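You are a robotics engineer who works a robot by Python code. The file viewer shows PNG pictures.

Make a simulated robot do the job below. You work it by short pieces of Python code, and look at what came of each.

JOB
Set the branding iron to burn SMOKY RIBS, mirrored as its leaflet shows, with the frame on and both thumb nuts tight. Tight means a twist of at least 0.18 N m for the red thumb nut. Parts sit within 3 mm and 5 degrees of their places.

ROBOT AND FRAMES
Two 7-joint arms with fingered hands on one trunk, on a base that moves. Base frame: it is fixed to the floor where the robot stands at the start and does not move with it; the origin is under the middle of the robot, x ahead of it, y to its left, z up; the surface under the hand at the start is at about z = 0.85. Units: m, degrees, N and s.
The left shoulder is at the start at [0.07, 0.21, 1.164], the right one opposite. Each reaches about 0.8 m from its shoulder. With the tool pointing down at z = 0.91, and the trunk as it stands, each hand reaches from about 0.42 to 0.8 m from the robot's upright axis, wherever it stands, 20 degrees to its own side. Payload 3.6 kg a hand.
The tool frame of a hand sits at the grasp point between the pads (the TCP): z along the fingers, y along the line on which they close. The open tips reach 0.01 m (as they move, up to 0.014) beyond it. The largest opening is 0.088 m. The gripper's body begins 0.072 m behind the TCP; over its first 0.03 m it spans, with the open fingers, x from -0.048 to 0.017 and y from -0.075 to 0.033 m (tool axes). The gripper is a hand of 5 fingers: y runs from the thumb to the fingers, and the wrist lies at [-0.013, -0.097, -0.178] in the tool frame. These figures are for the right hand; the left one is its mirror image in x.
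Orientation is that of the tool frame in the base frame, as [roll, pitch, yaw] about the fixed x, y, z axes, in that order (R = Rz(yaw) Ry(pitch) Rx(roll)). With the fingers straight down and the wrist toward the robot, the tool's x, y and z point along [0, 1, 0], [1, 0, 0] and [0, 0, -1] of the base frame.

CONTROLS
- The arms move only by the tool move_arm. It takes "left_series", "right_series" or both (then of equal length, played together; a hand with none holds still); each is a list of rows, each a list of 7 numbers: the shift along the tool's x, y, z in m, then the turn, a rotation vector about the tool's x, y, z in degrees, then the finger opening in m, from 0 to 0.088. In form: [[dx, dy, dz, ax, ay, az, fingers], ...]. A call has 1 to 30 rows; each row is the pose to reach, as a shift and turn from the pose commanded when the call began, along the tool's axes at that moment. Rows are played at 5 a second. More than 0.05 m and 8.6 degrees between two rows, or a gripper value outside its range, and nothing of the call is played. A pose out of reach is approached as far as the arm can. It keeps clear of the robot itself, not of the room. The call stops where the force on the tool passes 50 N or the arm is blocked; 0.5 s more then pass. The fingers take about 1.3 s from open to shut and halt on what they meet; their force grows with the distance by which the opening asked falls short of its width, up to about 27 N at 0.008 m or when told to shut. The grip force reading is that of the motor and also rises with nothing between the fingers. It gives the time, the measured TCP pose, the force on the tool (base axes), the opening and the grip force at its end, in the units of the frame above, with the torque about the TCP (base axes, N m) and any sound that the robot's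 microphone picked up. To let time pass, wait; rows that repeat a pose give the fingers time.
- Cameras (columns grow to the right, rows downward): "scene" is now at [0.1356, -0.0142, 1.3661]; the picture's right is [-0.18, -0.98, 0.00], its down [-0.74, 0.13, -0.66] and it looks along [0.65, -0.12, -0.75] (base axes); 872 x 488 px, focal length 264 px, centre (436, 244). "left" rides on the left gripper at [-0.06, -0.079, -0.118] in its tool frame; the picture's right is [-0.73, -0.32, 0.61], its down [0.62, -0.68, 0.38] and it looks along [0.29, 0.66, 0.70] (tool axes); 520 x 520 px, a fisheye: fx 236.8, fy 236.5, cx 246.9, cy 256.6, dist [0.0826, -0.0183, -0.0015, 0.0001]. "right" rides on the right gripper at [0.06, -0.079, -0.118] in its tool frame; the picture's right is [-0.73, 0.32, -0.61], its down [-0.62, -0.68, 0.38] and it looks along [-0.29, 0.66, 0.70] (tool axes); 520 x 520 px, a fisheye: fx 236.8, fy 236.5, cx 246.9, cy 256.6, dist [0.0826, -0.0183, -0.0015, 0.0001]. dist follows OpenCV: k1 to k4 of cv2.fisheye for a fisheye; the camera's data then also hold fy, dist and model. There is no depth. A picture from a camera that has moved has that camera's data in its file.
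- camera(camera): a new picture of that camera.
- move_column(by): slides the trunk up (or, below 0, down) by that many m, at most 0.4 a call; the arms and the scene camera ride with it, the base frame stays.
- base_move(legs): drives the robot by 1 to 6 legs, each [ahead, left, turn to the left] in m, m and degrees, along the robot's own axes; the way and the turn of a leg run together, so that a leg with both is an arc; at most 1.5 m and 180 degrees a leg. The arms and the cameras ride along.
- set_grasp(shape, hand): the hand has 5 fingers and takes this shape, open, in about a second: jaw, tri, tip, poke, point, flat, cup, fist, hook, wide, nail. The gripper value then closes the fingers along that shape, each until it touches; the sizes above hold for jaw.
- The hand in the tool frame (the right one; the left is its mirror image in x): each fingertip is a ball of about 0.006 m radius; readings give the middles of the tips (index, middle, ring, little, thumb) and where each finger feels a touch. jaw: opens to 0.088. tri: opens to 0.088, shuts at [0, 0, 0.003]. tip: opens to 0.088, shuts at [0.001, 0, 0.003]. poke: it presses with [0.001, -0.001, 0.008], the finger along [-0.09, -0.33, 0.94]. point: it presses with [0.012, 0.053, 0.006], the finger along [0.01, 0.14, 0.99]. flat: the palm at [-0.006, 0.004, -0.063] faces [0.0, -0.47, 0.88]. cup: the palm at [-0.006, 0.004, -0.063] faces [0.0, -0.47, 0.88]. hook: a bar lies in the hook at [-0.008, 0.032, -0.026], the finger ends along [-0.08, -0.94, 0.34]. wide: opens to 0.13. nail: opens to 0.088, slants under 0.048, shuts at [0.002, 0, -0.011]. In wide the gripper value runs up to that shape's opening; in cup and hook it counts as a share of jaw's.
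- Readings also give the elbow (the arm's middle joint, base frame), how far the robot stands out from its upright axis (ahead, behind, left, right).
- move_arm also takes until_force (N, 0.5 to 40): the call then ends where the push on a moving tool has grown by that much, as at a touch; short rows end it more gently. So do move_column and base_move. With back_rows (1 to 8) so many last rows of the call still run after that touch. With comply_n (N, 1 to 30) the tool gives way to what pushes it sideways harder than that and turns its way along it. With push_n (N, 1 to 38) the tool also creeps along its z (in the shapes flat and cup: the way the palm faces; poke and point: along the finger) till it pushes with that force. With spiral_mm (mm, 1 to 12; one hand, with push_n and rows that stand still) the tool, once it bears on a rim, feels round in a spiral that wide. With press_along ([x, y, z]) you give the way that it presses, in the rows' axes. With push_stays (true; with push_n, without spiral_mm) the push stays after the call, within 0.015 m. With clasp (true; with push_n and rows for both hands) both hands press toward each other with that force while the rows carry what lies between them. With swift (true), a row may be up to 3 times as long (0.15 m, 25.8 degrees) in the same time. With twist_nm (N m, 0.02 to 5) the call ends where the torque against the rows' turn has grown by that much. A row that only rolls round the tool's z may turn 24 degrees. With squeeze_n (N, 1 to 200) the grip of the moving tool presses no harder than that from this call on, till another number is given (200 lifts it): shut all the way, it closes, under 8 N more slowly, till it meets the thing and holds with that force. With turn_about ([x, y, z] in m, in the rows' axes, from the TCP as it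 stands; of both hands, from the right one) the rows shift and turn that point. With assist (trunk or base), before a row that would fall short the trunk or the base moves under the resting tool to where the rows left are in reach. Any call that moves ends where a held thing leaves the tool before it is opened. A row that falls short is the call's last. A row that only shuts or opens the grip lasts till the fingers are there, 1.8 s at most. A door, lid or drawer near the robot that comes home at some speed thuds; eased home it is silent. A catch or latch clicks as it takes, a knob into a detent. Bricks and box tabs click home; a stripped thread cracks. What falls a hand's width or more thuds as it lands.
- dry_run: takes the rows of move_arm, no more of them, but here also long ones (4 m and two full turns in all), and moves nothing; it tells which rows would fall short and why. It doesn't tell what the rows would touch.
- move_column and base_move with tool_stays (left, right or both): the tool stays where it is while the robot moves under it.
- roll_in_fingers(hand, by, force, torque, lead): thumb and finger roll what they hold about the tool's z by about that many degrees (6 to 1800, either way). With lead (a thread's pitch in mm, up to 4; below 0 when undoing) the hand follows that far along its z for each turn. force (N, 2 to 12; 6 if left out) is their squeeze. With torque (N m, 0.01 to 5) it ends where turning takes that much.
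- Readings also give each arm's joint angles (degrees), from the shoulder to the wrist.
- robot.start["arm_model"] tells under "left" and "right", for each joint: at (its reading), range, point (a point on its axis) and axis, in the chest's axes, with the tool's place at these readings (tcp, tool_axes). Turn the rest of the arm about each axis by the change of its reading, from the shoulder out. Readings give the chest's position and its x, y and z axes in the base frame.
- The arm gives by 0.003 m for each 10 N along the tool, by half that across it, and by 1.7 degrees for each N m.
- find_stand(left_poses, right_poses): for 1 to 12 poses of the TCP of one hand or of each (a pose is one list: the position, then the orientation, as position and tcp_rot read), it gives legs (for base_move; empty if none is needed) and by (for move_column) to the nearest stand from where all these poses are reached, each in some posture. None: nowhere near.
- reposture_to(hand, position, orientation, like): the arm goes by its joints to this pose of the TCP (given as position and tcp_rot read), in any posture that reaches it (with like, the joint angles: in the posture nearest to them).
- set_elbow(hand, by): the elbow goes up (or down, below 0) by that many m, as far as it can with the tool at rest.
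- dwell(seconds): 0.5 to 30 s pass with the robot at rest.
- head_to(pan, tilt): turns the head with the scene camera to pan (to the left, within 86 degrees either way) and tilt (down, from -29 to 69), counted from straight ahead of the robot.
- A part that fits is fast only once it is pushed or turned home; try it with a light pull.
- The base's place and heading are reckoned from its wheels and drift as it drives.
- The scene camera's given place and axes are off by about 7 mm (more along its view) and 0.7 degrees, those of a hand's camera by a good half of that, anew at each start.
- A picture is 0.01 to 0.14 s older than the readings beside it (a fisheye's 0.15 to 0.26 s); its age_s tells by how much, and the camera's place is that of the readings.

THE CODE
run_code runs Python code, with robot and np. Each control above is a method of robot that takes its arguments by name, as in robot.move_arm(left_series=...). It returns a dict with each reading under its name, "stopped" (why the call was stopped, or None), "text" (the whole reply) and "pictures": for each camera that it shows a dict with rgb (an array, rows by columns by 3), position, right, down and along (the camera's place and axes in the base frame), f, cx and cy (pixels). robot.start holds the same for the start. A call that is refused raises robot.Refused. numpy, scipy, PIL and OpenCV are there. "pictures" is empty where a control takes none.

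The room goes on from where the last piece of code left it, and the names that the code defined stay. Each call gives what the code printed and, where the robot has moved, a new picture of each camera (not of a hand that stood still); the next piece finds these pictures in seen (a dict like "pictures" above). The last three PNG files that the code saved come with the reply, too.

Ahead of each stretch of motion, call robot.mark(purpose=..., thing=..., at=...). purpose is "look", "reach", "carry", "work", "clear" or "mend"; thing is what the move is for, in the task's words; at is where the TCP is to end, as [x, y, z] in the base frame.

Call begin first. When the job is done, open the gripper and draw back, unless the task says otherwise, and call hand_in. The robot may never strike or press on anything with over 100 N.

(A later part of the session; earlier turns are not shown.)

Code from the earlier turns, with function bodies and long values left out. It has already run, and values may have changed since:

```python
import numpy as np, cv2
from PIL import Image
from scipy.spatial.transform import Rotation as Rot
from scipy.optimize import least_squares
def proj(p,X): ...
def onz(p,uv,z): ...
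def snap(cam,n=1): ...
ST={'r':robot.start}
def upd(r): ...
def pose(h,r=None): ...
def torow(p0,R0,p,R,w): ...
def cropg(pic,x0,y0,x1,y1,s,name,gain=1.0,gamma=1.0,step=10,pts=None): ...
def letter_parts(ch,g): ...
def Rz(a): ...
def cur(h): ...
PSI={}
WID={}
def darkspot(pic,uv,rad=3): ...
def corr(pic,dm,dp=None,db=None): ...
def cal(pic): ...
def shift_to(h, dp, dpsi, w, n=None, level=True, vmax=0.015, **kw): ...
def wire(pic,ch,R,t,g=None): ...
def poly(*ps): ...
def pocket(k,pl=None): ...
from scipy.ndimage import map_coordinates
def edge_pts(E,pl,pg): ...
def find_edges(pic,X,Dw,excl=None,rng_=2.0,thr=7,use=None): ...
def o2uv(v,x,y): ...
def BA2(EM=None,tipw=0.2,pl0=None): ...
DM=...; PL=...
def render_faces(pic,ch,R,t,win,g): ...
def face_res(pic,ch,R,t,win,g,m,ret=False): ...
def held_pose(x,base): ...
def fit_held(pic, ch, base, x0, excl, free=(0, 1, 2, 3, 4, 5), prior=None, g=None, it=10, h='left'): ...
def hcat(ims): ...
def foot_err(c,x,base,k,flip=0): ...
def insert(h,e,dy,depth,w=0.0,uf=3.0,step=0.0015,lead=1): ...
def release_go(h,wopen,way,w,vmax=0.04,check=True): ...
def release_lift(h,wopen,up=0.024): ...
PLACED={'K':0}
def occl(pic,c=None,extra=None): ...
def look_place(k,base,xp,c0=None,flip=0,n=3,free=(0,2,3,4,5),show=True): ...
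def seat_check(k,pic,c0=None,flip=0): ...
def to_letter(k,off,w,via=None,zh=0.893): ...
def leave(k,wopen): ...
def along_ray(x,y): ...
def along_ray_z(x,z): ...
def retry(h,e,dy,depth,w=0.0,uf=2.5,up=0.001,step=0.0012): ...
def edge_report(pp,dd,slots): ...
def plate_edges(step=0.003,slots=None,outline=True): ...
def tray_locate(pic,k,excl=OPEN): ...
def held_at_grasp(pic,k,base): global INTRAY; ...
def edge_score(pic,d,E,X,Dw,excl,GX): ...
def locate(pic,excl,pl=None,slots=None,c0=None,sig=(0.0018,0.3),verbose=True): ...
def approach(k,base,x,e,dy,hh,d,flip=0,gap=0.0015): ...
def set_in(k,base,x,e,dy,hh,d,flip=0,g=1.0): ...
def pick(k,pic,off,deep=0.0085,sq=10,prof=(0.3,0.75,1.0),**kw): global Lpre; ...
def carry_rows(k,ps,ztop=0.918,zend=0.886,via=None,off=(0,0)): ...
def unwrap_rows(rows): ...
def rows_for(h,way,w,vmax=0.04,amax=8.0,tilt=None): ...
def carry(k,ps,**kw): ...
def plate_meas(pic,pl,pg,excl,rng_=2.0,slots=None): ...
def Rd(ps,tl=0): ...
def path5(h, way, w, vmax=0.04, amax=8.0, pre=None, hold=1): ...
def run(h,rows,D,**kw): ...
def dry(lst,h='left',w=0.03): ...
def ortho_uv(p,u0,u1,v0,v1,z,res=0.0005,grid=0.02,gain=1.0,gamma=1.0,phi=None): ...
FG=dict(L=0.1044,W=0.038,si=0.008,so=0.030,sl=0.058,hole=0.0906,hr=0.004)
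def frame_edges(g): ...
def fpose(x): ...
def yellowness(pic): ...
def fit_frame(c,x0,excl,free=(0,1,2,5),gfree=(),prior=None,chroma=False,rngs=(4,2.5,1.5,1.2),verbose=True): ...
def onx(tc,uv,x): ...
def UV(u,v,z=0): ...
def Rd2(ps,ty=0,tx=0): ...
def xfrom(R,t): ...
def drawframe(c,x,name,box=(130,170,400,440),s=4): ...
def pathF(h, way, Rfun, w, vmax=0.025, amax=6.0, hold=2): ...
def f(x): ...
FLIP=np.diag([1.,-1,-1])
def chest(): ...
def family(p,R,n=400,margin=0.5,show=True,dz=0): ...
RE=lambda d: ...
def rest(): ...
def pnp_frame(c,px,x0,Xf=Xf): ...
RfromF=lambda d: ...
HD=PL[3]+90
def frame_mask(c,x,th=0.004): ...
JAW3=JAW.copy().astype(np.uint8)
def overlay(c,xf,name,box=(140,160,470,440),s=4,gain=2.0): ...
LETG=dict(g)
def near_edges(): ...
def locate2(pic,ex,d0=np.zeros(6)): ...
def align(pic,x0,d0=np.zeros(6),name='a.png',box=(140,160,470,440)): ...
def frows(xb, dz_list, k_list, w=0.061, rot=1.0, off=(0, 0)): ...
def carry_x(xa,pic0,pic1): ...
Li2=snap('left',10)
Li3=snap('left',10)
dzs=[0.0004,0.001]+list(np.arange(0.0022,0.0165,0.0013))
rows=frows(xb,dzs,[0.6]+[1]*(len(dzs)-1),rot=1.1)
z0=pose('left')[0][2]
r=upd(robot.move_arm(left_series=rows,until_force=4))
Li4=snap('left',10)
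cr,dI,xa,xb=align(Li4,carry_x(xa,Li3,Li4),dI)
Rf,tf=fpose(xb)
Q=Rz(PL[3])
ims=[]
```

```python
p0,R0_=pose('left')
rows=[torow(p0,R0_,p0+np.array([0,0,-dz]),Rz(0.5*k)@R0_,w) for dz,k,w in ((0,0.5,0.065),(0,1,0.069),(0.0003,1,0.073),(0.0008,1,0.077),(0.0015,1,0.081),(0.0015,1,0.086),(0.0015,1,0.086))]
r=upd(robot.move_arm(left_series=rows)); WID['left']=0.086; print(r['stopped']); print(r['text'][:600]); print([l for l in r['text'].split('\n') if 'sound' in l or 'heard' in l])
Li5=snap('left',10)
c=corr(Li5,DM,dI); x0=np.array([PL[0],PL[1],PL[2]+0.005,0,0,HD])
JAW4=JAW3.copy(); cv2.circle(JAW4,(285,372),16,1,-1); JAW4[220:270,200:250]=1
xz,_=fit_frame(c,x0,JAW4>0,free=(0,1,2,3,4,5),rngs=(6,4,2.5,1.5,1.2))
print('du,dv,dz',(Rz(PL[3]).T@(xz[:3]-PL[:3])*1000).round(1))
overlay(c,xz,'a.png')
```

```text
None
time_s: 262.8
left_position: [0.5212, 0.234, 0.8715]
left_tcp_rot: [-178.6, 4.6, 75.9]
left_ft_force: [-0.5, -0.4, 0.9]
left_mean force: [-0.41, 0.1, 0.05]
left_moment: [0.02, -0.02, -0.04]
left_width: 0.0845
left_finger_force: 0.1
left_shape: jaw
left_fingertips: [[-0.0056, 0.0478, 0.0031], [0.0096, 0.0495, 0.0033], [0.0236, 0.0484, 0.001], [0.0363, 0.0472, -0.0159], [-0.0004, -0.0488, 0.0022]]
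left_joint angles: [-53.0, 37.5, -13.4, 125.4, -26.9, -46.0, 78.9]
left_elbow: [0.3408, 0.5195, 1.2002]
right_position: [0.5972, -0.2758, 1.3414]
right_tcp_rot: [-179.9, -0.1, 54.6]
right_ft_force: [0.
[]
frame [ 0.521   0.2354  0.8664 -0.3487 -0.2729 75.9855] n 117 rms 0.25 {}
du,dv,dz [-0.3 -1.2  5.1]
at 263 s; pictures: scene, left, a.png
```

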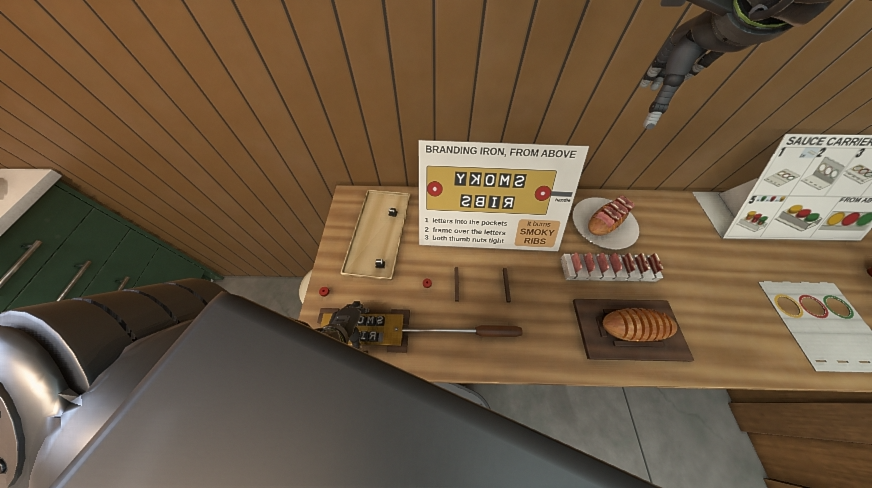

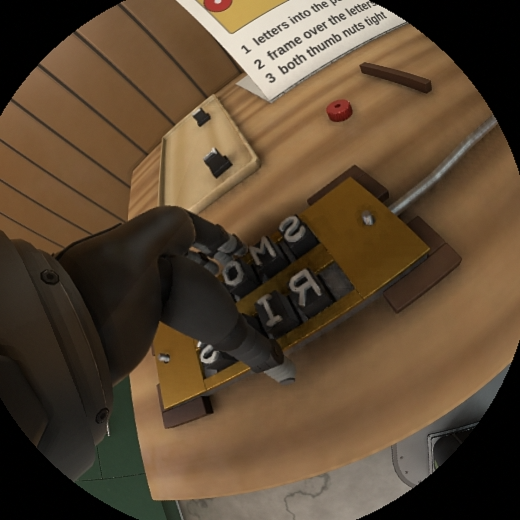

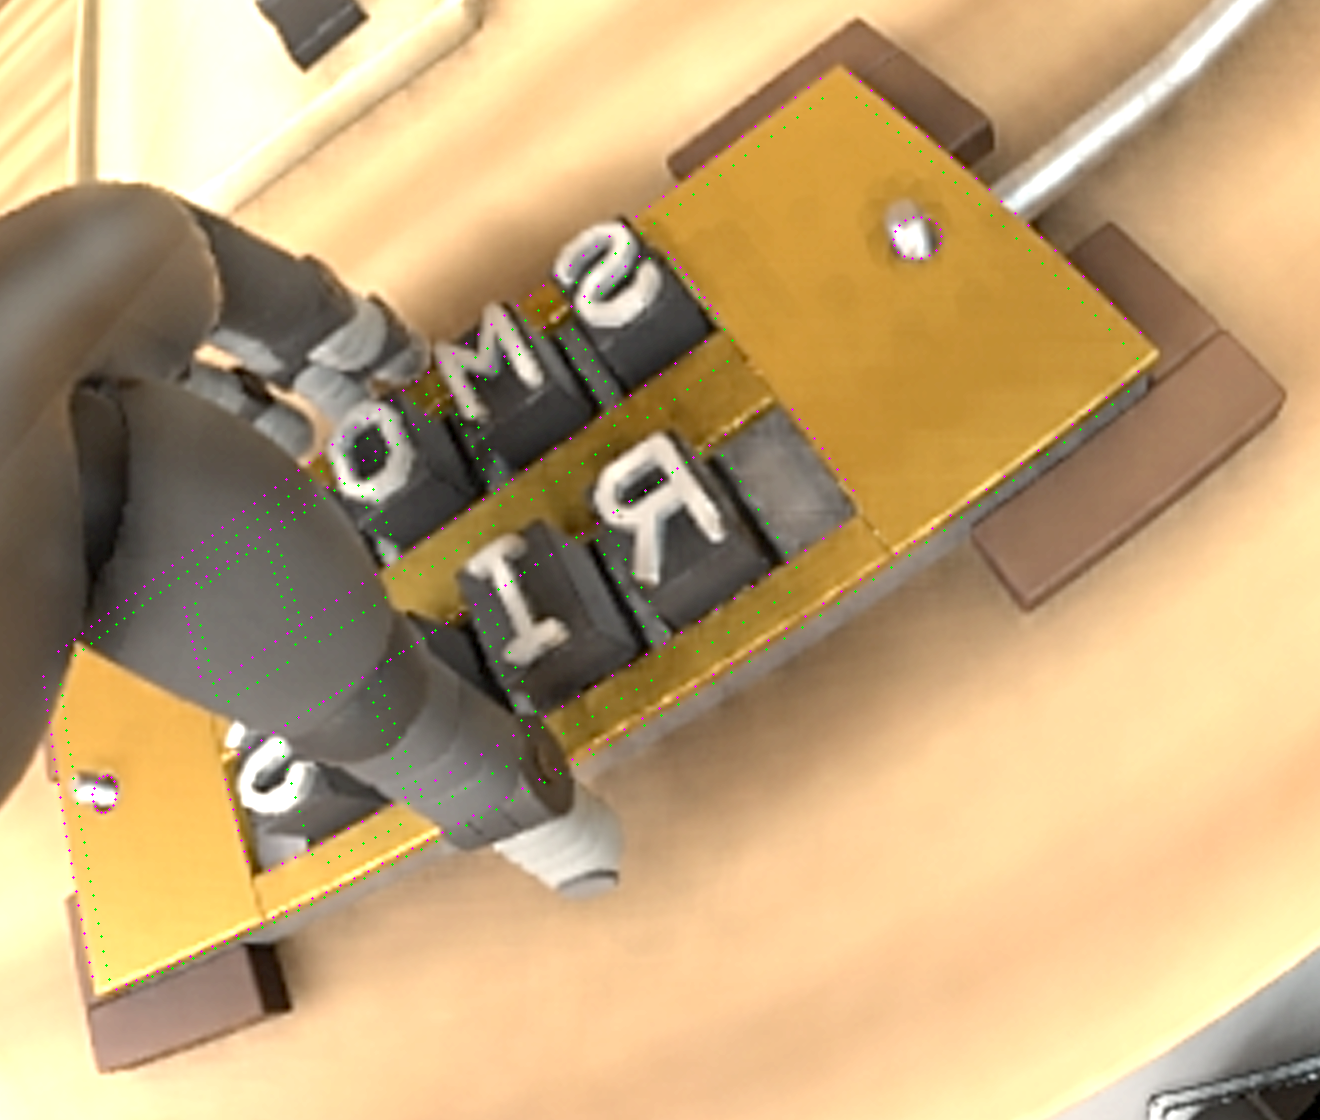

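```python
Q=Rz(PL[3]); STUD={'R':PL[:3]+Q@np.array([0,-0.0905,0]),'L':PL[:3]+Q@np.array([0,0.0905,0])}
c=corr(Li5,DM,dI); nA=onz(c,np.array([339.0,107.0]),0.8596); print('nut A now',nA)
NA=np.array([0.6064,0.0464,0.8596]); NB=np.array([0.6488,0.3289,0.8596])
for psa,psp in ((-45,-30),(-55,-45)):
    S_=STUD['R']
    print(psa,psp,dry([[0.521,0.234,0.90,-16],[0.57,0.13,0.90,(psa-14)/2],[*NA[:2],0.885,psa],[*NA[:2],0.859,psa],[*NA[:2],0.885,psa],[*S_[:2],0.90,psp],[*S_[:2],0.882,psp],[*S_[:2],0.881,psp-45],[*S_[:2],0.880,psp-90],[*S_[:2],0.876,psp-130]]))
```

```text
nut A now [0.6053 0.0464 0.8596]
-45 -30 every row is in reach
-55 -45 every row is in reach
at 263 s; pictures: scene
```

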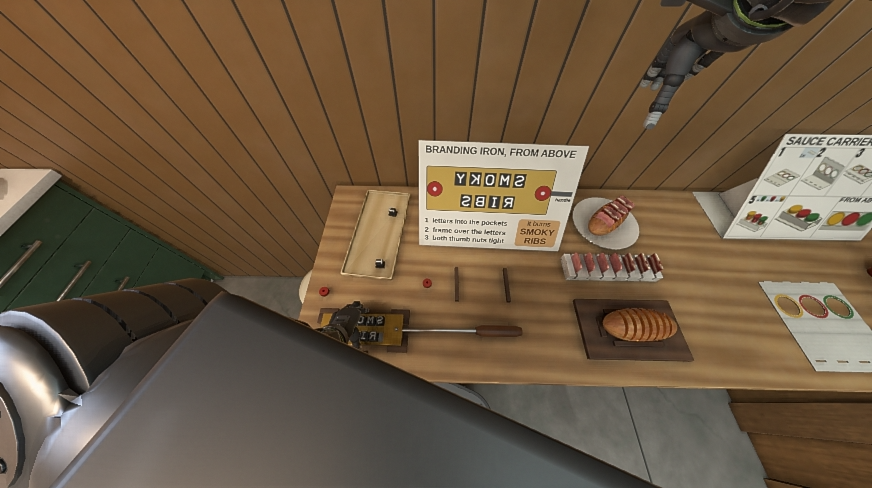

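```python
robot.mark(purpose='reach',thing='red thumb nut',at=[0.606,0.0464,0.859])
p0,R0_=pose('left'); e0=Rot.from_matrix(R0_@FLIP).as_euler('xyz',degrees=True)
way=[[*p0,*e0],[p0[0],p0[1],0.886,*e0],[p0[0]+0.002,p0[1]-0.004,0.901,0.7,3,74],[0.555,0.15,0.906,0,0,62],[0.600,0.062,0.895,0,0,51],[0.606,0.0464,0.881,0,0,50]]
rows,D=pathF('left',way,RE,0.086,vmax=0.035,amax=8,hold=0)
t=robot.dry_run(left_series=rows)['text'].split('\n')[0]; print(len(rows),t)
r=upd(robot.move_arm(left_series=rows)); print(r['stopped'],r['left_position'],r['left_tcp_rot'],r['left_joint angles']); PSI['left']=-40
r=upd(robot.set_grasp(shape='tip',hand='left')); WID['left']=0.088
print(r['text'][:480])
La=snap('left',6)
Image.fromarray(cv2.resize(La['rgb'],None,fx=2,fy=2,interpolation=cv2.INTER_CUBIC)).save('a.png')
Sc3=snap('scene',6); o=ortho_uv(Sc3,0.38,0.64,0.16,0.54,0.875,0.0004,None,1.3); Image.fromarray(o).save('b.png')
```

```text
9 every row is in reach
None [0.6065, 0.0469, 0.8809] [179.9, -0.2, 50.0] [-8.7, 32.3, -34.2, 113.4, -4.4, -58.0, 43.9]
time_s: 266.1
left_position: [0.6062, 0.0469, 0.8807]
left_tcp_rot: [179.8, -0.3, 50.2]
left_ft_force: [0.6, 0.3, -0.3]
left_moment: [0.0, 0.01, -0.02]
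left_width: 0.0839
left_finger_force: 0.1
left_shape: tip
left_fingertips: [[-0.0002, 0.0451, 0.003], [0.0084, -0.0031, -0.0364], [0.0216, -0.0059, -0.0437], [0.0316, -0.0073, -0.0468], [-0.0004, -0.0497, -0.0001]]
left_joint angles: [-8.8, 32.3, -34.1, 113.4, -4.6, -57.9, 44.0]
left_elbow: [0.4546, 0.3957, 1.1042]
right_posit
at 266 s; pictures: scene, left, a.png, b.png
```

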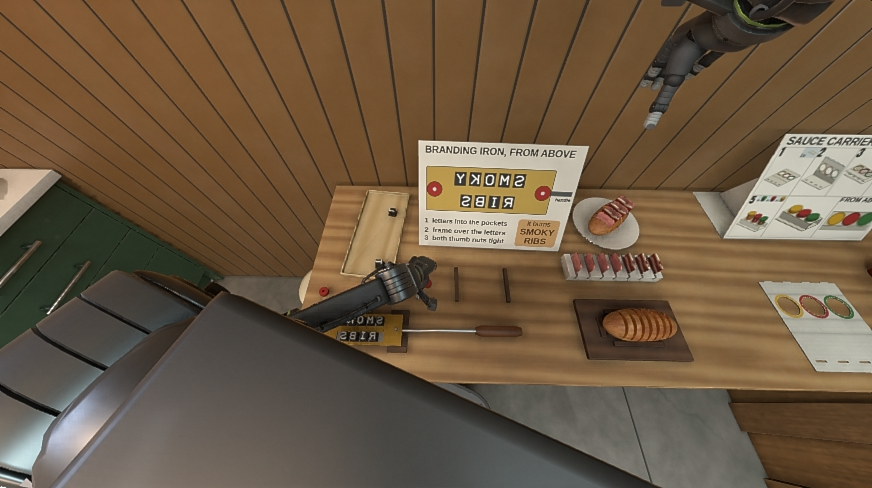

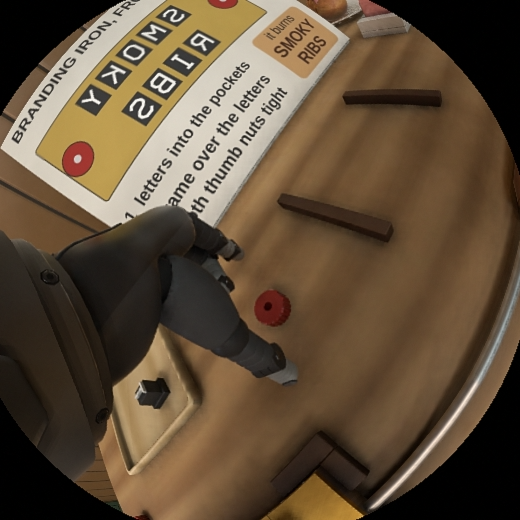

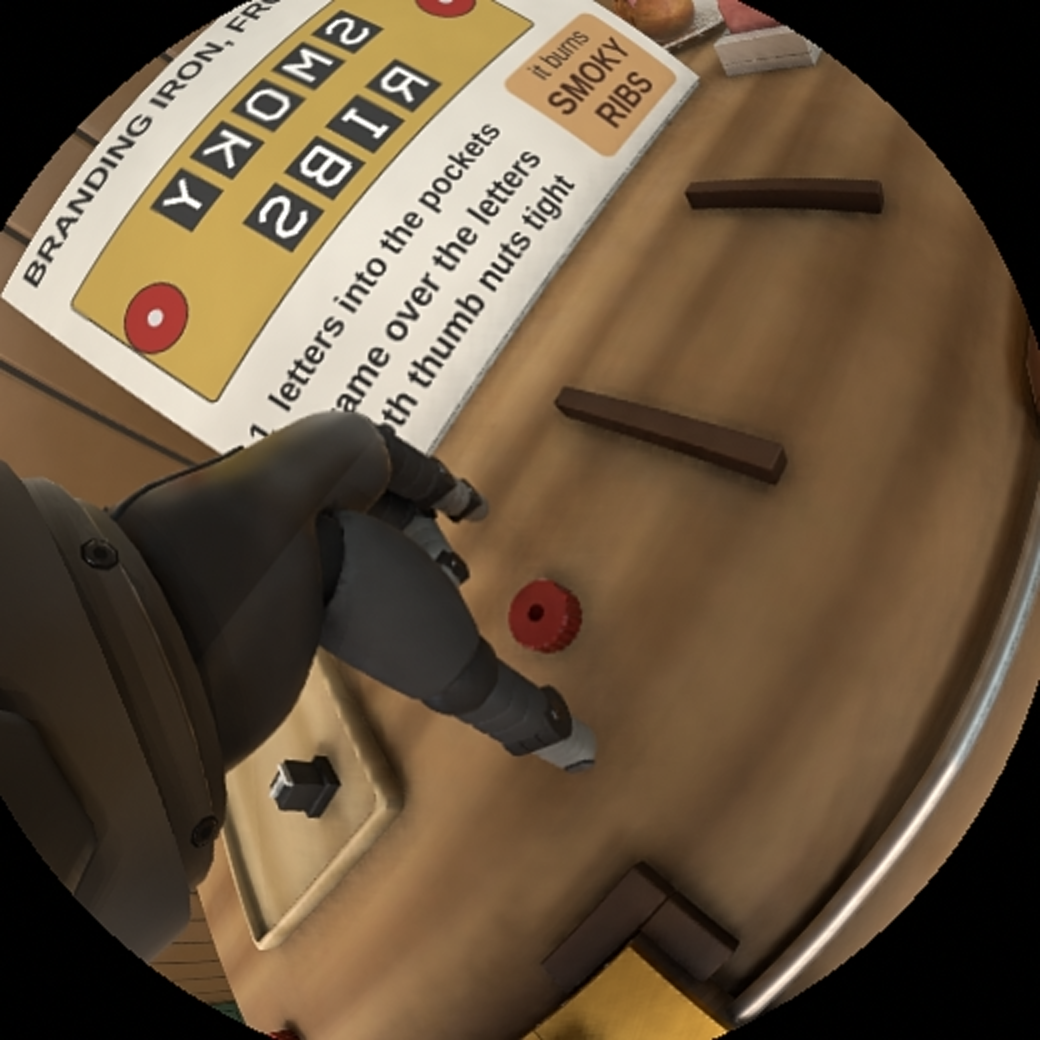

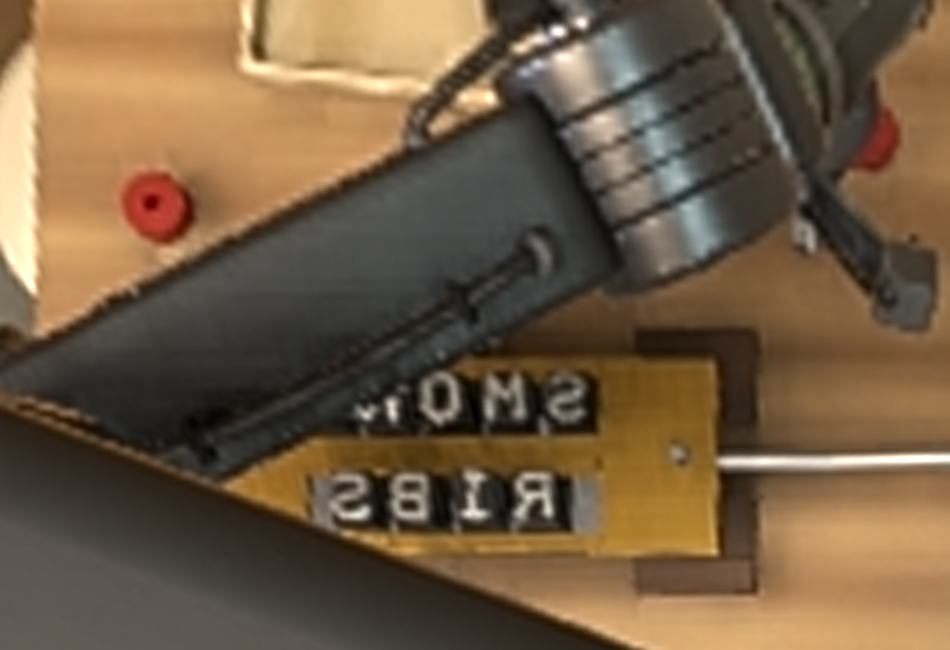

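```python
def redness(pic):
    I=pic['rgb'].astype(np.float32)+6; return (I[...,0]-I[...,1])/(I[...,0]+I[...,1])
def nut_outline(c,top,r,h,R=np.eye(3),n=72):
    a=np.linspace(0,2*np.pi,n,endpoint=False); ring=np.c_[np.cos(a),np.sin(a),0*a]*r
    return proj(c,np.r_[ring,ring-[0,0,h]]@R.T+top)
def red_contour(pic,ctr,rad=26,excl=None,thr=None):
    I=pic['rgb'].astype(np.float32); Rn=cv2.GaussianBlur(I[...,0]-1.75*I[...,1],(0,0),0.4); pts=[]
    rs=np.arange(6,rad,0.2)
    for a in np.radians(np.arange(0,360,5)):
        P_=ctr+rs[:,None]*[np.cos(a),np.sin(a)]; v=map_coordinates(Rn,[P_[:,1],P_[:,0]],order=1)
        ins=np.where(v>8)[0]
        if len(ins)==0 or ins[-1]>len(rs)-12: continue
        j=ins[-1]; hi=v[max(j-9,0)]; lo=v[min(j+9,len(v)-1)]; m=(hi+lo)/2; seg=np.arange(max(j-9,0),min(j+9,len(v)-1)); k=seg[np.argmin(np.abs(v[seg]-m))]
        q=P_[k]
        if excl is None or not excl[int(round(q[1])),int(round(q[0]))]: pts.append(q)
    return np.array(pts)
def hull_res(c,top,r,h,pts,R=np.eye(3)):
    uv=nut_outline(c,top,r,h,R); H=cv2.convexHull(uv.astype(np.float32),returnPoints=False)[:,0]; P_=uv[H]; E=np.roll(P_,-1,0)-P_; n=np.c_[E[:,1],-E[:,0]]; n/=np.linalg.norm(n,axis=1)[:,None]
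    if np.mean(np.sum(n*(P_-P_.mean(0)),1))<0: n=-n
    return ((pts[:,None]-P_[None])*n[None]).sum(-1).max(1)
def hole_px(pic,uv,rad=7):
    I=pic['rgb'][...,0].astype(np.float32); uv=np.array(uv,float)
    for _ in range(4):
        yy,xx=np.mgrid[int(uv[1])-12:int(uv[1])+13,int(uv[0])-12:int(uv[0])+13]; d=np.hypot(xx-uv[0],yy-uv[1]); v=I[yy,xx]
        bg=np.median(v[(d>rad-1.5)&(d<rad+1)]); lo=v[d<3].min(); w=np.clip((bg-v)/(bg-lo)-0.15,0,0.55)*(d<rad)
        uv=np.array([(w*xx).sum(),(w*yy).sum()])/w.sum()
    return uv
c=cal(La); hp=hole_px(La,(267.7,306.3)); pts=red_contour(La,np.array([272,307.5])); print(hp,len(pts))
f=lambda x: np.r_[hull_res(c,np.r_[x[:2],0.8485+x[3]],x[2],x[3],pts)/0.4,(proj(c,np.r_[x[:2],0.8485+x[3]])-hp)/0.15]
s=least_squares(f,[0.606,0.0464,0.013,0.011],x_scale=1e-3,loss='soft_l1'); print(s.x,np.sqrt(np.mean(s.fun**2))*0.4)
NR,NH=s.x[2:]; nA=np.r_[s.x[:2],0.8485+NH]; p,R=pose('left'); print('in tool',R.T@(nA-p))
im=cropg(La,245,280,300,335,12,None,gain=2.0,gamma=0.8,pts=[hp])
for u,v in nut_outline(c,nA,NR,NH): cv2.circle(im,(int((u-245)*12),int((v-280)*12)),1,(0,255,0),-1)
for u,v in pts: cv2.circle(im,(int((u-245)*12),int((v-280)*12)),2,(255,255,255),-1)
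Image.fromarray(im).save('a.png')
```

```text
[267.4714 306.0942] 72
[0.6073 0.0485 0.0125 0.0106] 0.25294695361052505
in tool [ 0.0018 -0.0002  0.0216]
at 266 s; pictures: a.png
```

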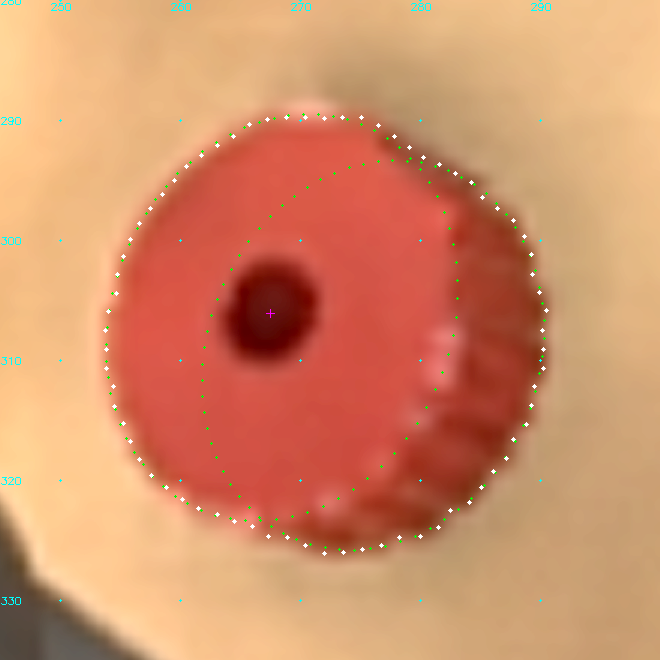

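```python
def fit_nut(pic,top0,excl=None,R=np.eye(3),zsig=0.0015,name=None,c=None,tilt=False):
    c=c or cal(pic); top=np.array(top0,float); hp=hole_px(pic,darkspot(pic,proj(c,top),rad=6))
    ctr=proj(c,top-R[:,2]*NH/2)+hp-proj(c,top); pts=red_contour(pic,ctr,rad=32,excl=excl)
    Rof=lambda x: Rot.from_rotvec([x[3],x[4],0]).as_matrix()@R
    f=lambda x: np.r_[hull_res(c,x[:3],NR,NH,pts,Rof(x))/0.4,(proj(c,x[:3])-hp)/0.15,(x[2]-top0[2])/zsig,x[3:]/np.radians(4 if tilt else 0.01)]
    s=least_squares(f,np.r_[top,0,0],x_scale=[1e-3]*3+[0.02]*2,loss='cauchy')
    if name:
        b=[int(ctr[0])-36,int(ctr[1])-36]; im=cropg(pic,b[0],b[1],b[0]+72,b[1]+72,10,None,gain=2.0,gamma=0.8,pts=[hp])
        for u,v in nut_outline(c,s.x[:3],NR,NH,Rof(s.x)): cv2.circle(im,(int((u-b[0])*10),int((v-b[1])*10)),1,(0,255,0),-1)
        for u,v in pts: cv2.circle(im,(int((u-b[0])*10),int((v-b[1])*10)),2,(255,255,255),-1)
        Image.fromarray(im).save(name)
    print('nut top',s.x[:3].round(4),'tilt',np.degrees(s.x[3:]).round(1),'n',len(pts),'med res',round(0.4*np.median(np.abs(s.fun[:len(pts)])),2))
    return s.x[:3],Rof(s.x)
p0,R0_=pose('left'); e=R0_.T@(nA-p0); dx,dy=float(e[0]+0.0008),float(e[1]-0.0005); dz=float(p0[2]-0.859)
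rows=[[dx*k,dy*k,dz*s,0,0,0,w] for k,s,w in ((0.4,0.08,0.075),(0.8,0.25,0.06),(1,0.48,0.047),(1,0.7,0.038),(1,0.87,0.036),(1,0.96,0.036),(1,1,0.036),(1,1,0.036))]
r=upd(robot.move_arm(left_series=rows,until_force=3)); WID['left']=0.036; print(r['stopped']); print(r['text'][:480])
La2=snap('left',6); nA2,_=fit_nut(La2,nA,name='a.png'); p,R=pose('left'); print('in tool',R.T@(nA2-p))
```

```text
None
time_s: 268.0
left_position: [0.6087, 0.0501, 0.8601]
left_tcp_rot: [179.8, -0.2, 50.2]
left_ft_force: [-0.8, -0.7, 1.7]
left_moment: [0.0, 0.0, -0.02]
left_width: 0.0362
left_finger_force: 0.0
left_shape: tip
left_fingertips: [[-0.0001, 0.0249, 0.0034], [0.0082, -0.0031, -0.0397], [0.0212, -0.0059, -0.0466], [0.0304, -0.0069, -0.0517], [0.0006, -0.0248, 0.0025]]
left_touch: [[-0.0017, 0.0259, 0.0102], -, -, -, [-0.0039, -0.0282, 0.01]]
left_joint angles: [-8.6, 32.3, -35.1, 
nut top [0.6073 0.0467 0.86  ] tilt [0. 0.] n 72 med res 0.19
in tool [-0.0035  0.0011  0.0001]
at 268 s; pictures: scene, left, a.png
```

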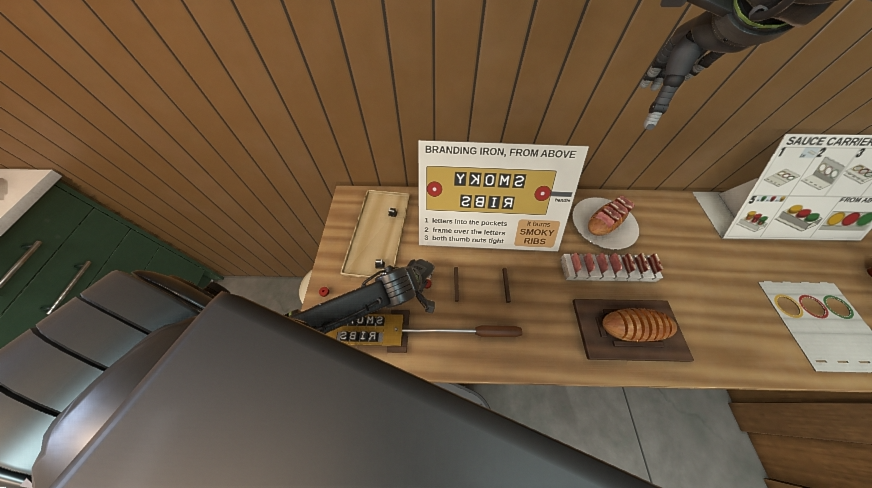

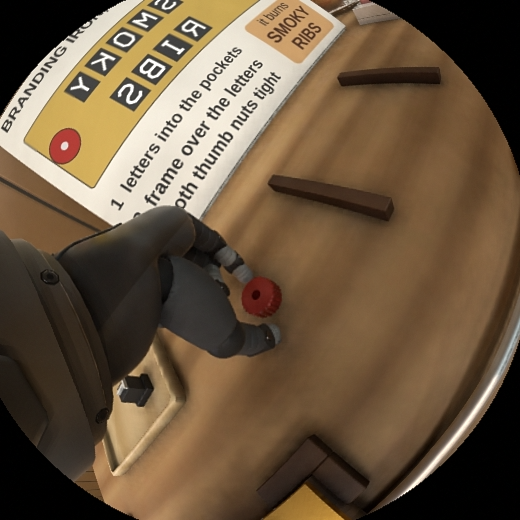

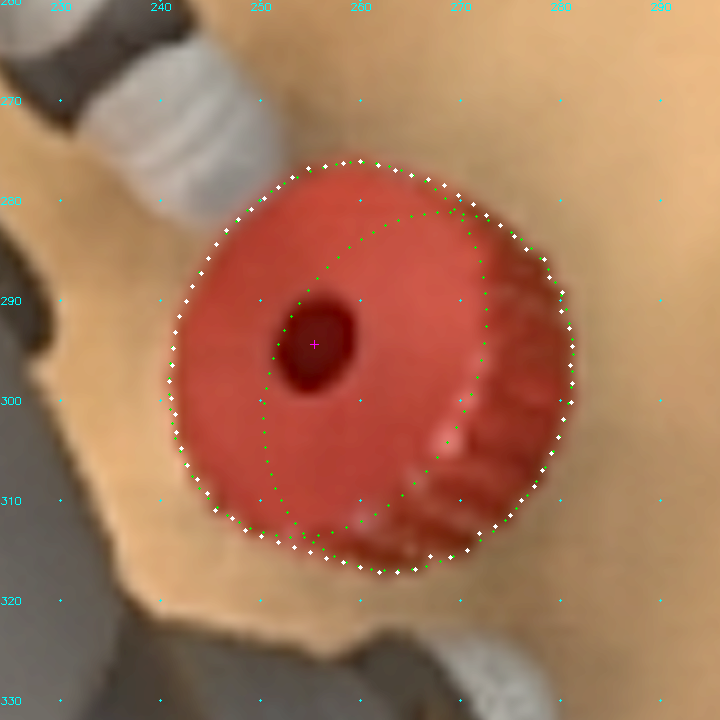

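```python
rows=[[-0.0012,0.0003,-0.0008,0,0,0,0.036],[-0.0028,0.0006,-0.0008,0,0,0,0.033],[-0.0028,0.0006,-0.0006,0,0,0,0.033],[-0.0028,0.0006,-0.0006,0,0,0,0.033]]
r=upd(robot.move_arm(left_series=rows)); WID['left']=0.033; print(r['stopped']); print(r['text'][:480])
La3=snap('left',6); nA3,_=fit_nut(La3,nA2); p,R=pose('left'); e=R.T@(nA3-p); print('in tool',e)
if abs(e[0])<0.0016 and e[2]<0.0012:
    r=upd(robot.move_arm(left_series=[[0,0,0,0,0,0,0.0]]*2,squeeze_n=10)); WID['left']=0.0; print(r['stopped']); print(r['text'][:520])
    La4=snap('left',6); nA4,_=fit_nut(La4,nA3,name='a.png'); p,R=pose('left'); print('in tool',R.T@(nA4-p))
```

```text
stopped in row 4 (left hand): the held thing left the tool; the commanded pose is now the measured one
time_s: 269.1
left_position: [0.608, 0.0494, 0.86]
left_tcp_rot: [179.8, -0.3, 50.1]
left_ft_force: [-0.4, -0.4, 1.1]
left_moment: [0.0, 0.02, 0.03]
left_width: 0.0344
left_finger_force: 0.0
left_shape: tip
left_fingertips: [[0.0003, 0.0224, 0.003], [0.0082, -0.0031, -0.0397], [0.0217, -0.0055, -0.0472], [0.0302, -0.0075, -0.0521], [0.0002, -0.0247, 0.0023]]
left_touch: [[-0.0035, 0.0247, 0.0095], -, -, -, [-0.0028, -0.0273, 0.0104]]
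left_joint angles: [-8.5, 31.9, -35.2, 108
nut top [0.6054 0.0461 0.8602] tilt [0. 0.] n 72 med res 0.14
in tool [-0.0042  0.0001 -0.0003]
at 269 s; pictures: scene
```

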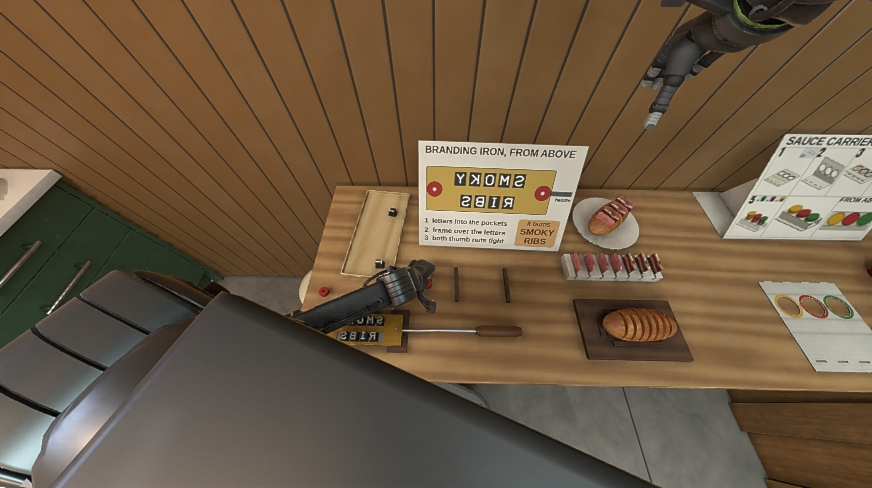

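```python
rows=[[-0.001,0,-0.0013,0,0,0,0.033],[-0.003,0,-0.0013,0,0,0,0.033],[-0.0042,0,-0.001,0,0,0,0.033],[-0.0042,0,-0.0006,0,0,0,0.033],[-0.0042,0,-0.0006,0,0,0,0.033]]
r=upd(robot.move_arm(left_series=rows)); WID['left']=0.033; print(r['stopped']); print(r['text'][:480])
La3=snap('left',6); nA3,_=fit_nut(La3,nA2); p,R=pose('left'); e=R.T@(nA3-p); print('in tool',e)
if abs(e[0])<0.0018 and e[2]<0.0013:
    r=upd(robot.move_arm(left_series=[[0,0,0,0,0,0,0.0]]*2,squeeze_n=10)); WID['left']=0.0; print(r['stopped']); print(r['text'][:520])
    La4=snap('left',6); nA4,_=fit_nut(La4,nA3,name='a.png'); p,R=pose('left'); print('in tool',R.T@(nA4-p))
```

```text
None
time_s: 270.3
left_position: [0.6054, 0.0461, 0.8598]
left_tcp_rot: [179.6, -0.4, 50.1]
left_ft_force: [0.8, -0.5, 0.4]
left_moment: [0.04, -0.01, 0.01]
left_width: 0.0326
left_finger_force: 0.0
left_shape: tip
left_fingertips: [[0.0003, 0.0218, 0.0023], [0.0082, -0.0031, -0.0397], [0.0217, -0.0055, -0.0472], [0.0302, -0.0075, -0.0521], [-0.0002, -0.0232, 0.0026]]
left_joint angles: [-8.4, 31.3, -35.4, 109.0, -6.3, -54.4, 45.3]
left_elbow: [0.4532, 0.3906, 1.1014]
right_posit
nut top [0.6049 0.0464 0.8591] tilt [-0.  0.] n 72 med res 0.2
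in tool [-0.0001 -0.0006  0.0007]
None
time_s: 271.4
left_position: [0.6054, 0.0462, 0.8597]
left_tcp_rot: [179.6, -0.4, 50.1]
left_ft_force: [-0.2, 0.0, -0.1]
left_mean force: [0.02, -0.13, 0.53]
left_moment: [0.03, 0.0, -0.01]
left_width: 0.0225
left_finger_force: 9.6
left_shape: tip
left_fingertips: [[-0.0002, 0.0164, 0.0032], [0.0073, -0.0033, -0.0423], [0.021, -0.0073, -0.0488], [0.0295, -0.0071, -0.0539], [0.0001, -0.0174, 0.0024]]
left_touch: [[-0.0008, 0.0132, 0.0039], -, -, -, [0.0008, -0.0132, 0.0019]]
left_joint angles: [-8.5, 31.3, -35.4, 10
nut top [0.6049 0.0475 0.8586] tilt [ 0. -0.] n 72 med res 0.18
in tool [ 0.0006 -0.0012  0.0011]
at 271 s; pictures: scene, left, a.png
```

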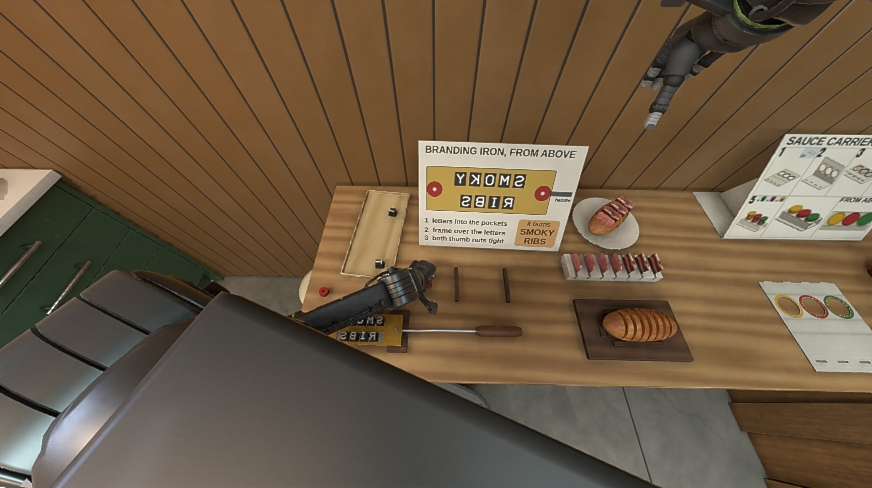

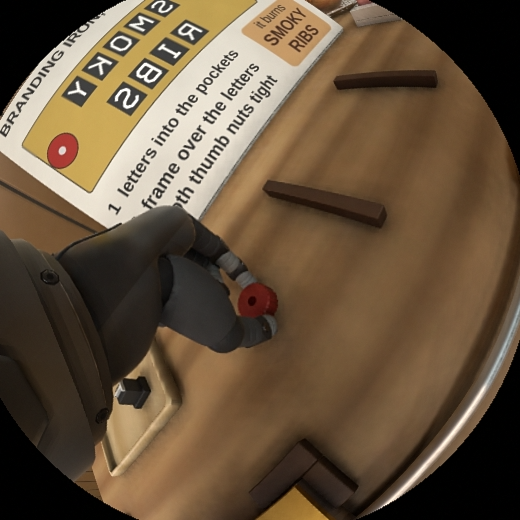

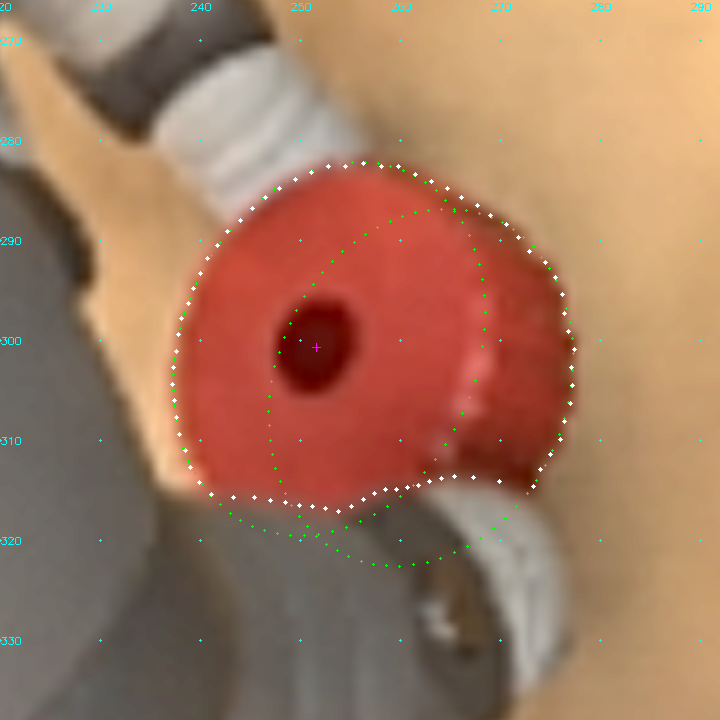

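```python
robot.mark(purpose='carry',thing='red thumb nut',at=[*map(float,STUD['R'][:2]),0.883])
NT=np.array([0.0003,-0.0014,0.0005])
p0,R0_=pose('left'); pe=np.r_[STUD['R'][:2],0.889]-np.r_[(Rd(-32)@NT)[:2],0]
way=[[*p0,-0.4,0.4*0,50.1],[p0[0],p0[1],0.868,0,0,50.1],[0.594,0.058,0.888,0,0,51],[0.55,0.10,0.897,0,0,54],[pe[0]+0.006,pe[1]-0.006,0.894,0,0,58],[*pe,0,0,58]]
rows,D=pathF('left',way,RE,0.0,vmax=0.03,amax=8,hold=2)
t=robot.dry_run(left_series=rows)['text'].split('\n')[0]; print(len(rows),t)
r=upd(robot.move_arm(left_series=rows)); print(r['stopped']); print(r['text'][:520]); PSI['left']=-32
Lb=snap('left',10)
Image.fromarray(cv2.resize(Lb['rgb'],None,fx=2,fy=2,interpolation=cv2.INTER_CUBIC)).save('a.png')
```

```text
10 every row is in reach
None
time_s: 273.7
left_position: [0.5003, 0.148, 0.8915]
left_tcp_rot: [-179.7, -0.1, 57.9]
left_ft_force: [0.2, 0.4, 0.2]
left_mean force: [0.22, 0.07, -0.34]
left_moment: [0.03, 0.0, -0.01]
left_width: 0.021
left_finger_force: 10.2
left_shape: tip
left_fingertips: [[-0.0002, 0.0164, 0.0032], [0.0076, -0.0018, -0.0492], [0.0211, -0.0039, -0.0547], [0.0312, -0.0046, -0.059], [-0.0012, -0.0174, 0.0028]]
left_touch: [[-0.0003, 0.0137, 0.003], -, -, -, [-0.0005, -0.0132, 0.0021]]
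left_joint angles: [-37.8, 36.7, -29.9, 12
at 274 s; pictures: scene, left, a.png
```

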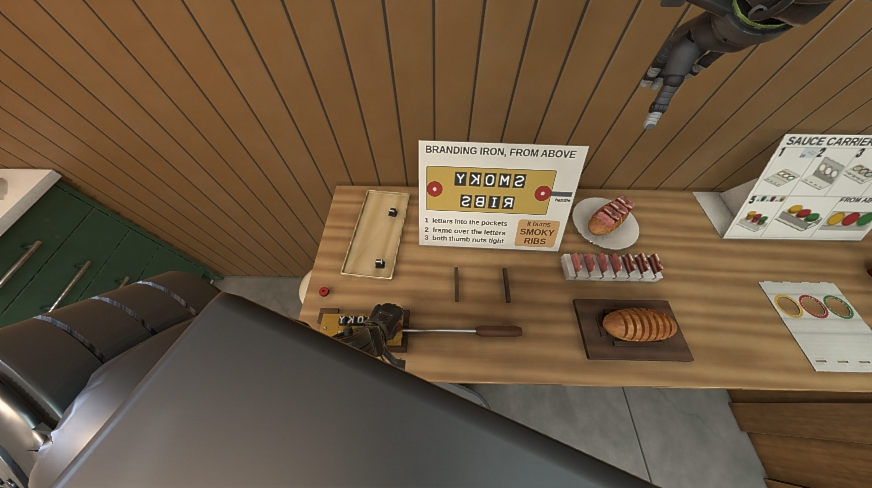

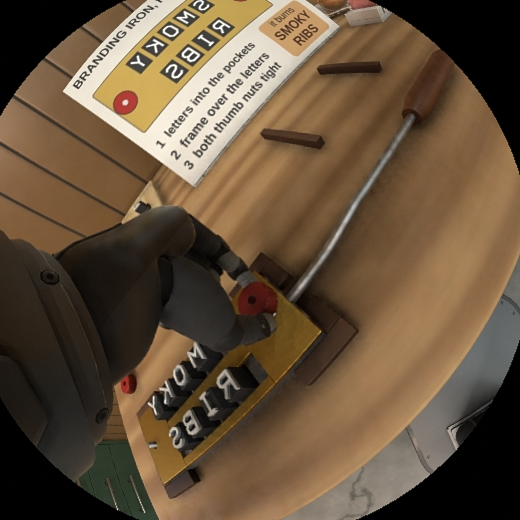

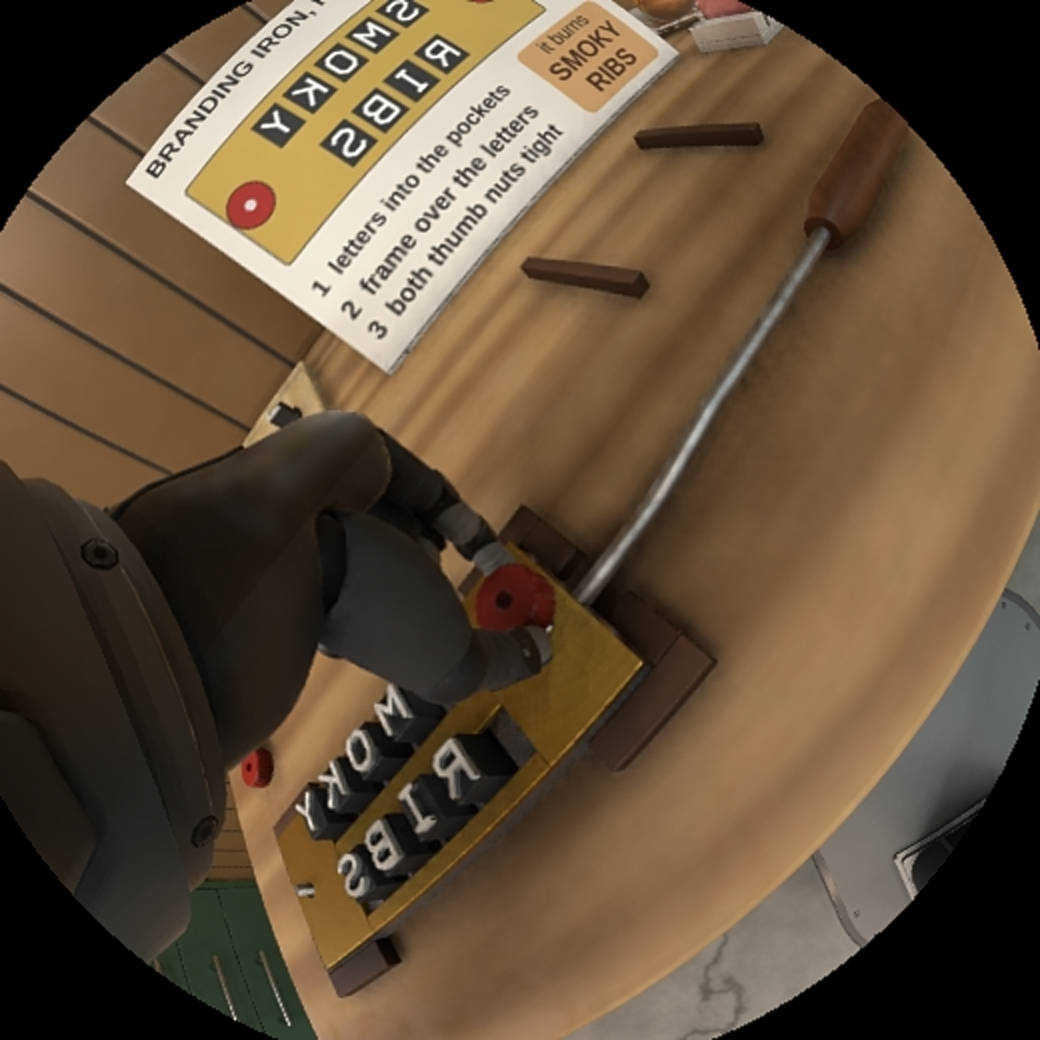

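```python
c5=corr(Li5,DM,dI); Rz5,tz5=fpose(xz)
ims=[]
for s_,box_ in ((-1,(350,200,386,236)),(1,(146,340,182,376))):
    h_=tz5+Rz5@np.array([s_*FG['hole'],0,0]); a=np.linspace(0,2*np.pi,40); ring=np.c_[np.cos(a),np.sin(a),0*a]
    im=cropg(Li5,*box_,16,None,gain=1.8,gamma=0.75,step=10)
    for X,col in ((h_+ring*0.003,(0,255,0)),(h_+ring*0.003+[0,0,0.006],(0,255,255)),(h_+ring*0.002+[0,0,0.0072],(255,0,255)),(h_+ring*0.0038,(255,0,0))):
        for u,v in proj(c5,X): cv2.circle(im,(int((u-box_[0])*16),int((v-box_[1])*16)),1,col,-1)
    ims.append(im)
Image.fromarray(np.hstack(ims)).save('b.png')
XF=np.array([PL[0],PL[1],PL[2]+0.005,0,0,HD])
TIPM=np.zeros((520,520),np.uint8)
cv2.fillPoly(TIPM,[np.array([(0,220),(60,245),(150,200),(190,203),(228,240),(258,275),(272,285),(281,300),(280,330),(268,342),(228,356),(200,352),(160,332),(112,395),(60,500),(0,520)],np.int32)],1)
def letters_mask(c):
    m=np.zeros((520,520),np.uint8)
    for k in PLACED:
        f,b,s=letter_parts(k,LETG); b=b.copy(); b[:,2]=np.maximum(b[:,2],-0.0155); uv=proj(c,np.r_[b,np.vstack(s)]@Rz(PL[3]).T+pocket(k)+[0,0,0.0205]); cv2.fillConvexPoly(m,cv2.convexHull(np.round(uv).astype(np.int32)),1)
    return m
def locate3(pic,extra=None,d0=np.zeros(6),name=None,box=(120,240,380,510),s_=4):
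    P_,D_,N_=frame_edges(FG); keep=~((np.abs(np.abs(P_[:,0])-FG['hole'])<0.005)&(np.abs(P_[:,1])<0.005)); P_,D_,N_=P_[keep],D_[keep],N_[keep]
    Rf,tf=fpose(XF); X=P_@Rf.T+tf; Dw=D_@Rf.T; Nw=N_@Rf.T; d=np.array(d0,float)
    for rng_ in (4,2.5,1.5,1.2):
        c=corr(pic,DM,d); ex=TIPM|letters_mask(c)
        if extra is not None: ex=ex|extra
        ex=cv2.dilate(ex,np.ones((3,3)))>0
        v=c['position']-X; face=np.sum(v*Nw,1)/np.linalg.norm(v,axis=1); Xe=X-np.outer(face>0.03,[0,0,0.004])
        q=yellowness(c); ok,uv,n=find_edges(q,Xe,Dw,ex,rng_,thr=6,use=(face<0.03)|(np.abs(P_[:,1])>0.0375)|(np.abs(P_[:,0])>0.1035))
        f=lambda a: np.r_[np.sum((proj(corr(pic,DM,a),Xe[ok])-uv[ok])*n[ok],1)/0.5,a[:3]/0.0018,a[3:5]/np.radians(0.15),a[5]/np.radians(0.3)]
        s=least_squares(f,d,loss='soft_l1',x_scale=0.001); d=s.x
    cov=np.linalg.inv(s.jac.T@s.jac); c=corr(pic,DM,d)
    print('locate3 n',ok.sum(),'rms',round(0.5*np.sqrt(np.mean(s.fun[:-6]**2)),2),'d',(d[:3]*1000).round(1),np.degrees(d[3:]).round(2),'sd',(np.sqrt(np.diag(cov))[:3]*1000).round(2))
    if name:
        im=cropg(c,*box,s_,None,gain=2.0,gamma=0.75,step=1000); a=np.linspace(0,2*np.pi,30); ring=np.c_[np.cos(a),np.sin(a),0*a]
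        for XX,col in ((X,(255,0,255)),(Xe[ok],(0,255,0)))+tuple((STUD[k]+ring*0.003+[0,0,z],(0,255,255)) for k in 'RL' for z in (0.005,0.011)):
            for u,v in proj(c,XX): cv2.circle(im,(int(round((u-box[0])*s_)),int(round((v-box[1])*s_))),1,col,-1)
        Image.fromarray(im).save(name)
    return c,d
cb,dB=locate3(Lb,name='a.png')
```

```text
locate3 n 159 rms 0.35 d [ 0.4 -2.6 -4.1] [ 0.75 -0.2  -0.13] sd [0.49 0.45 0.68]
at 274 s; pictures: b.png, a.png
```

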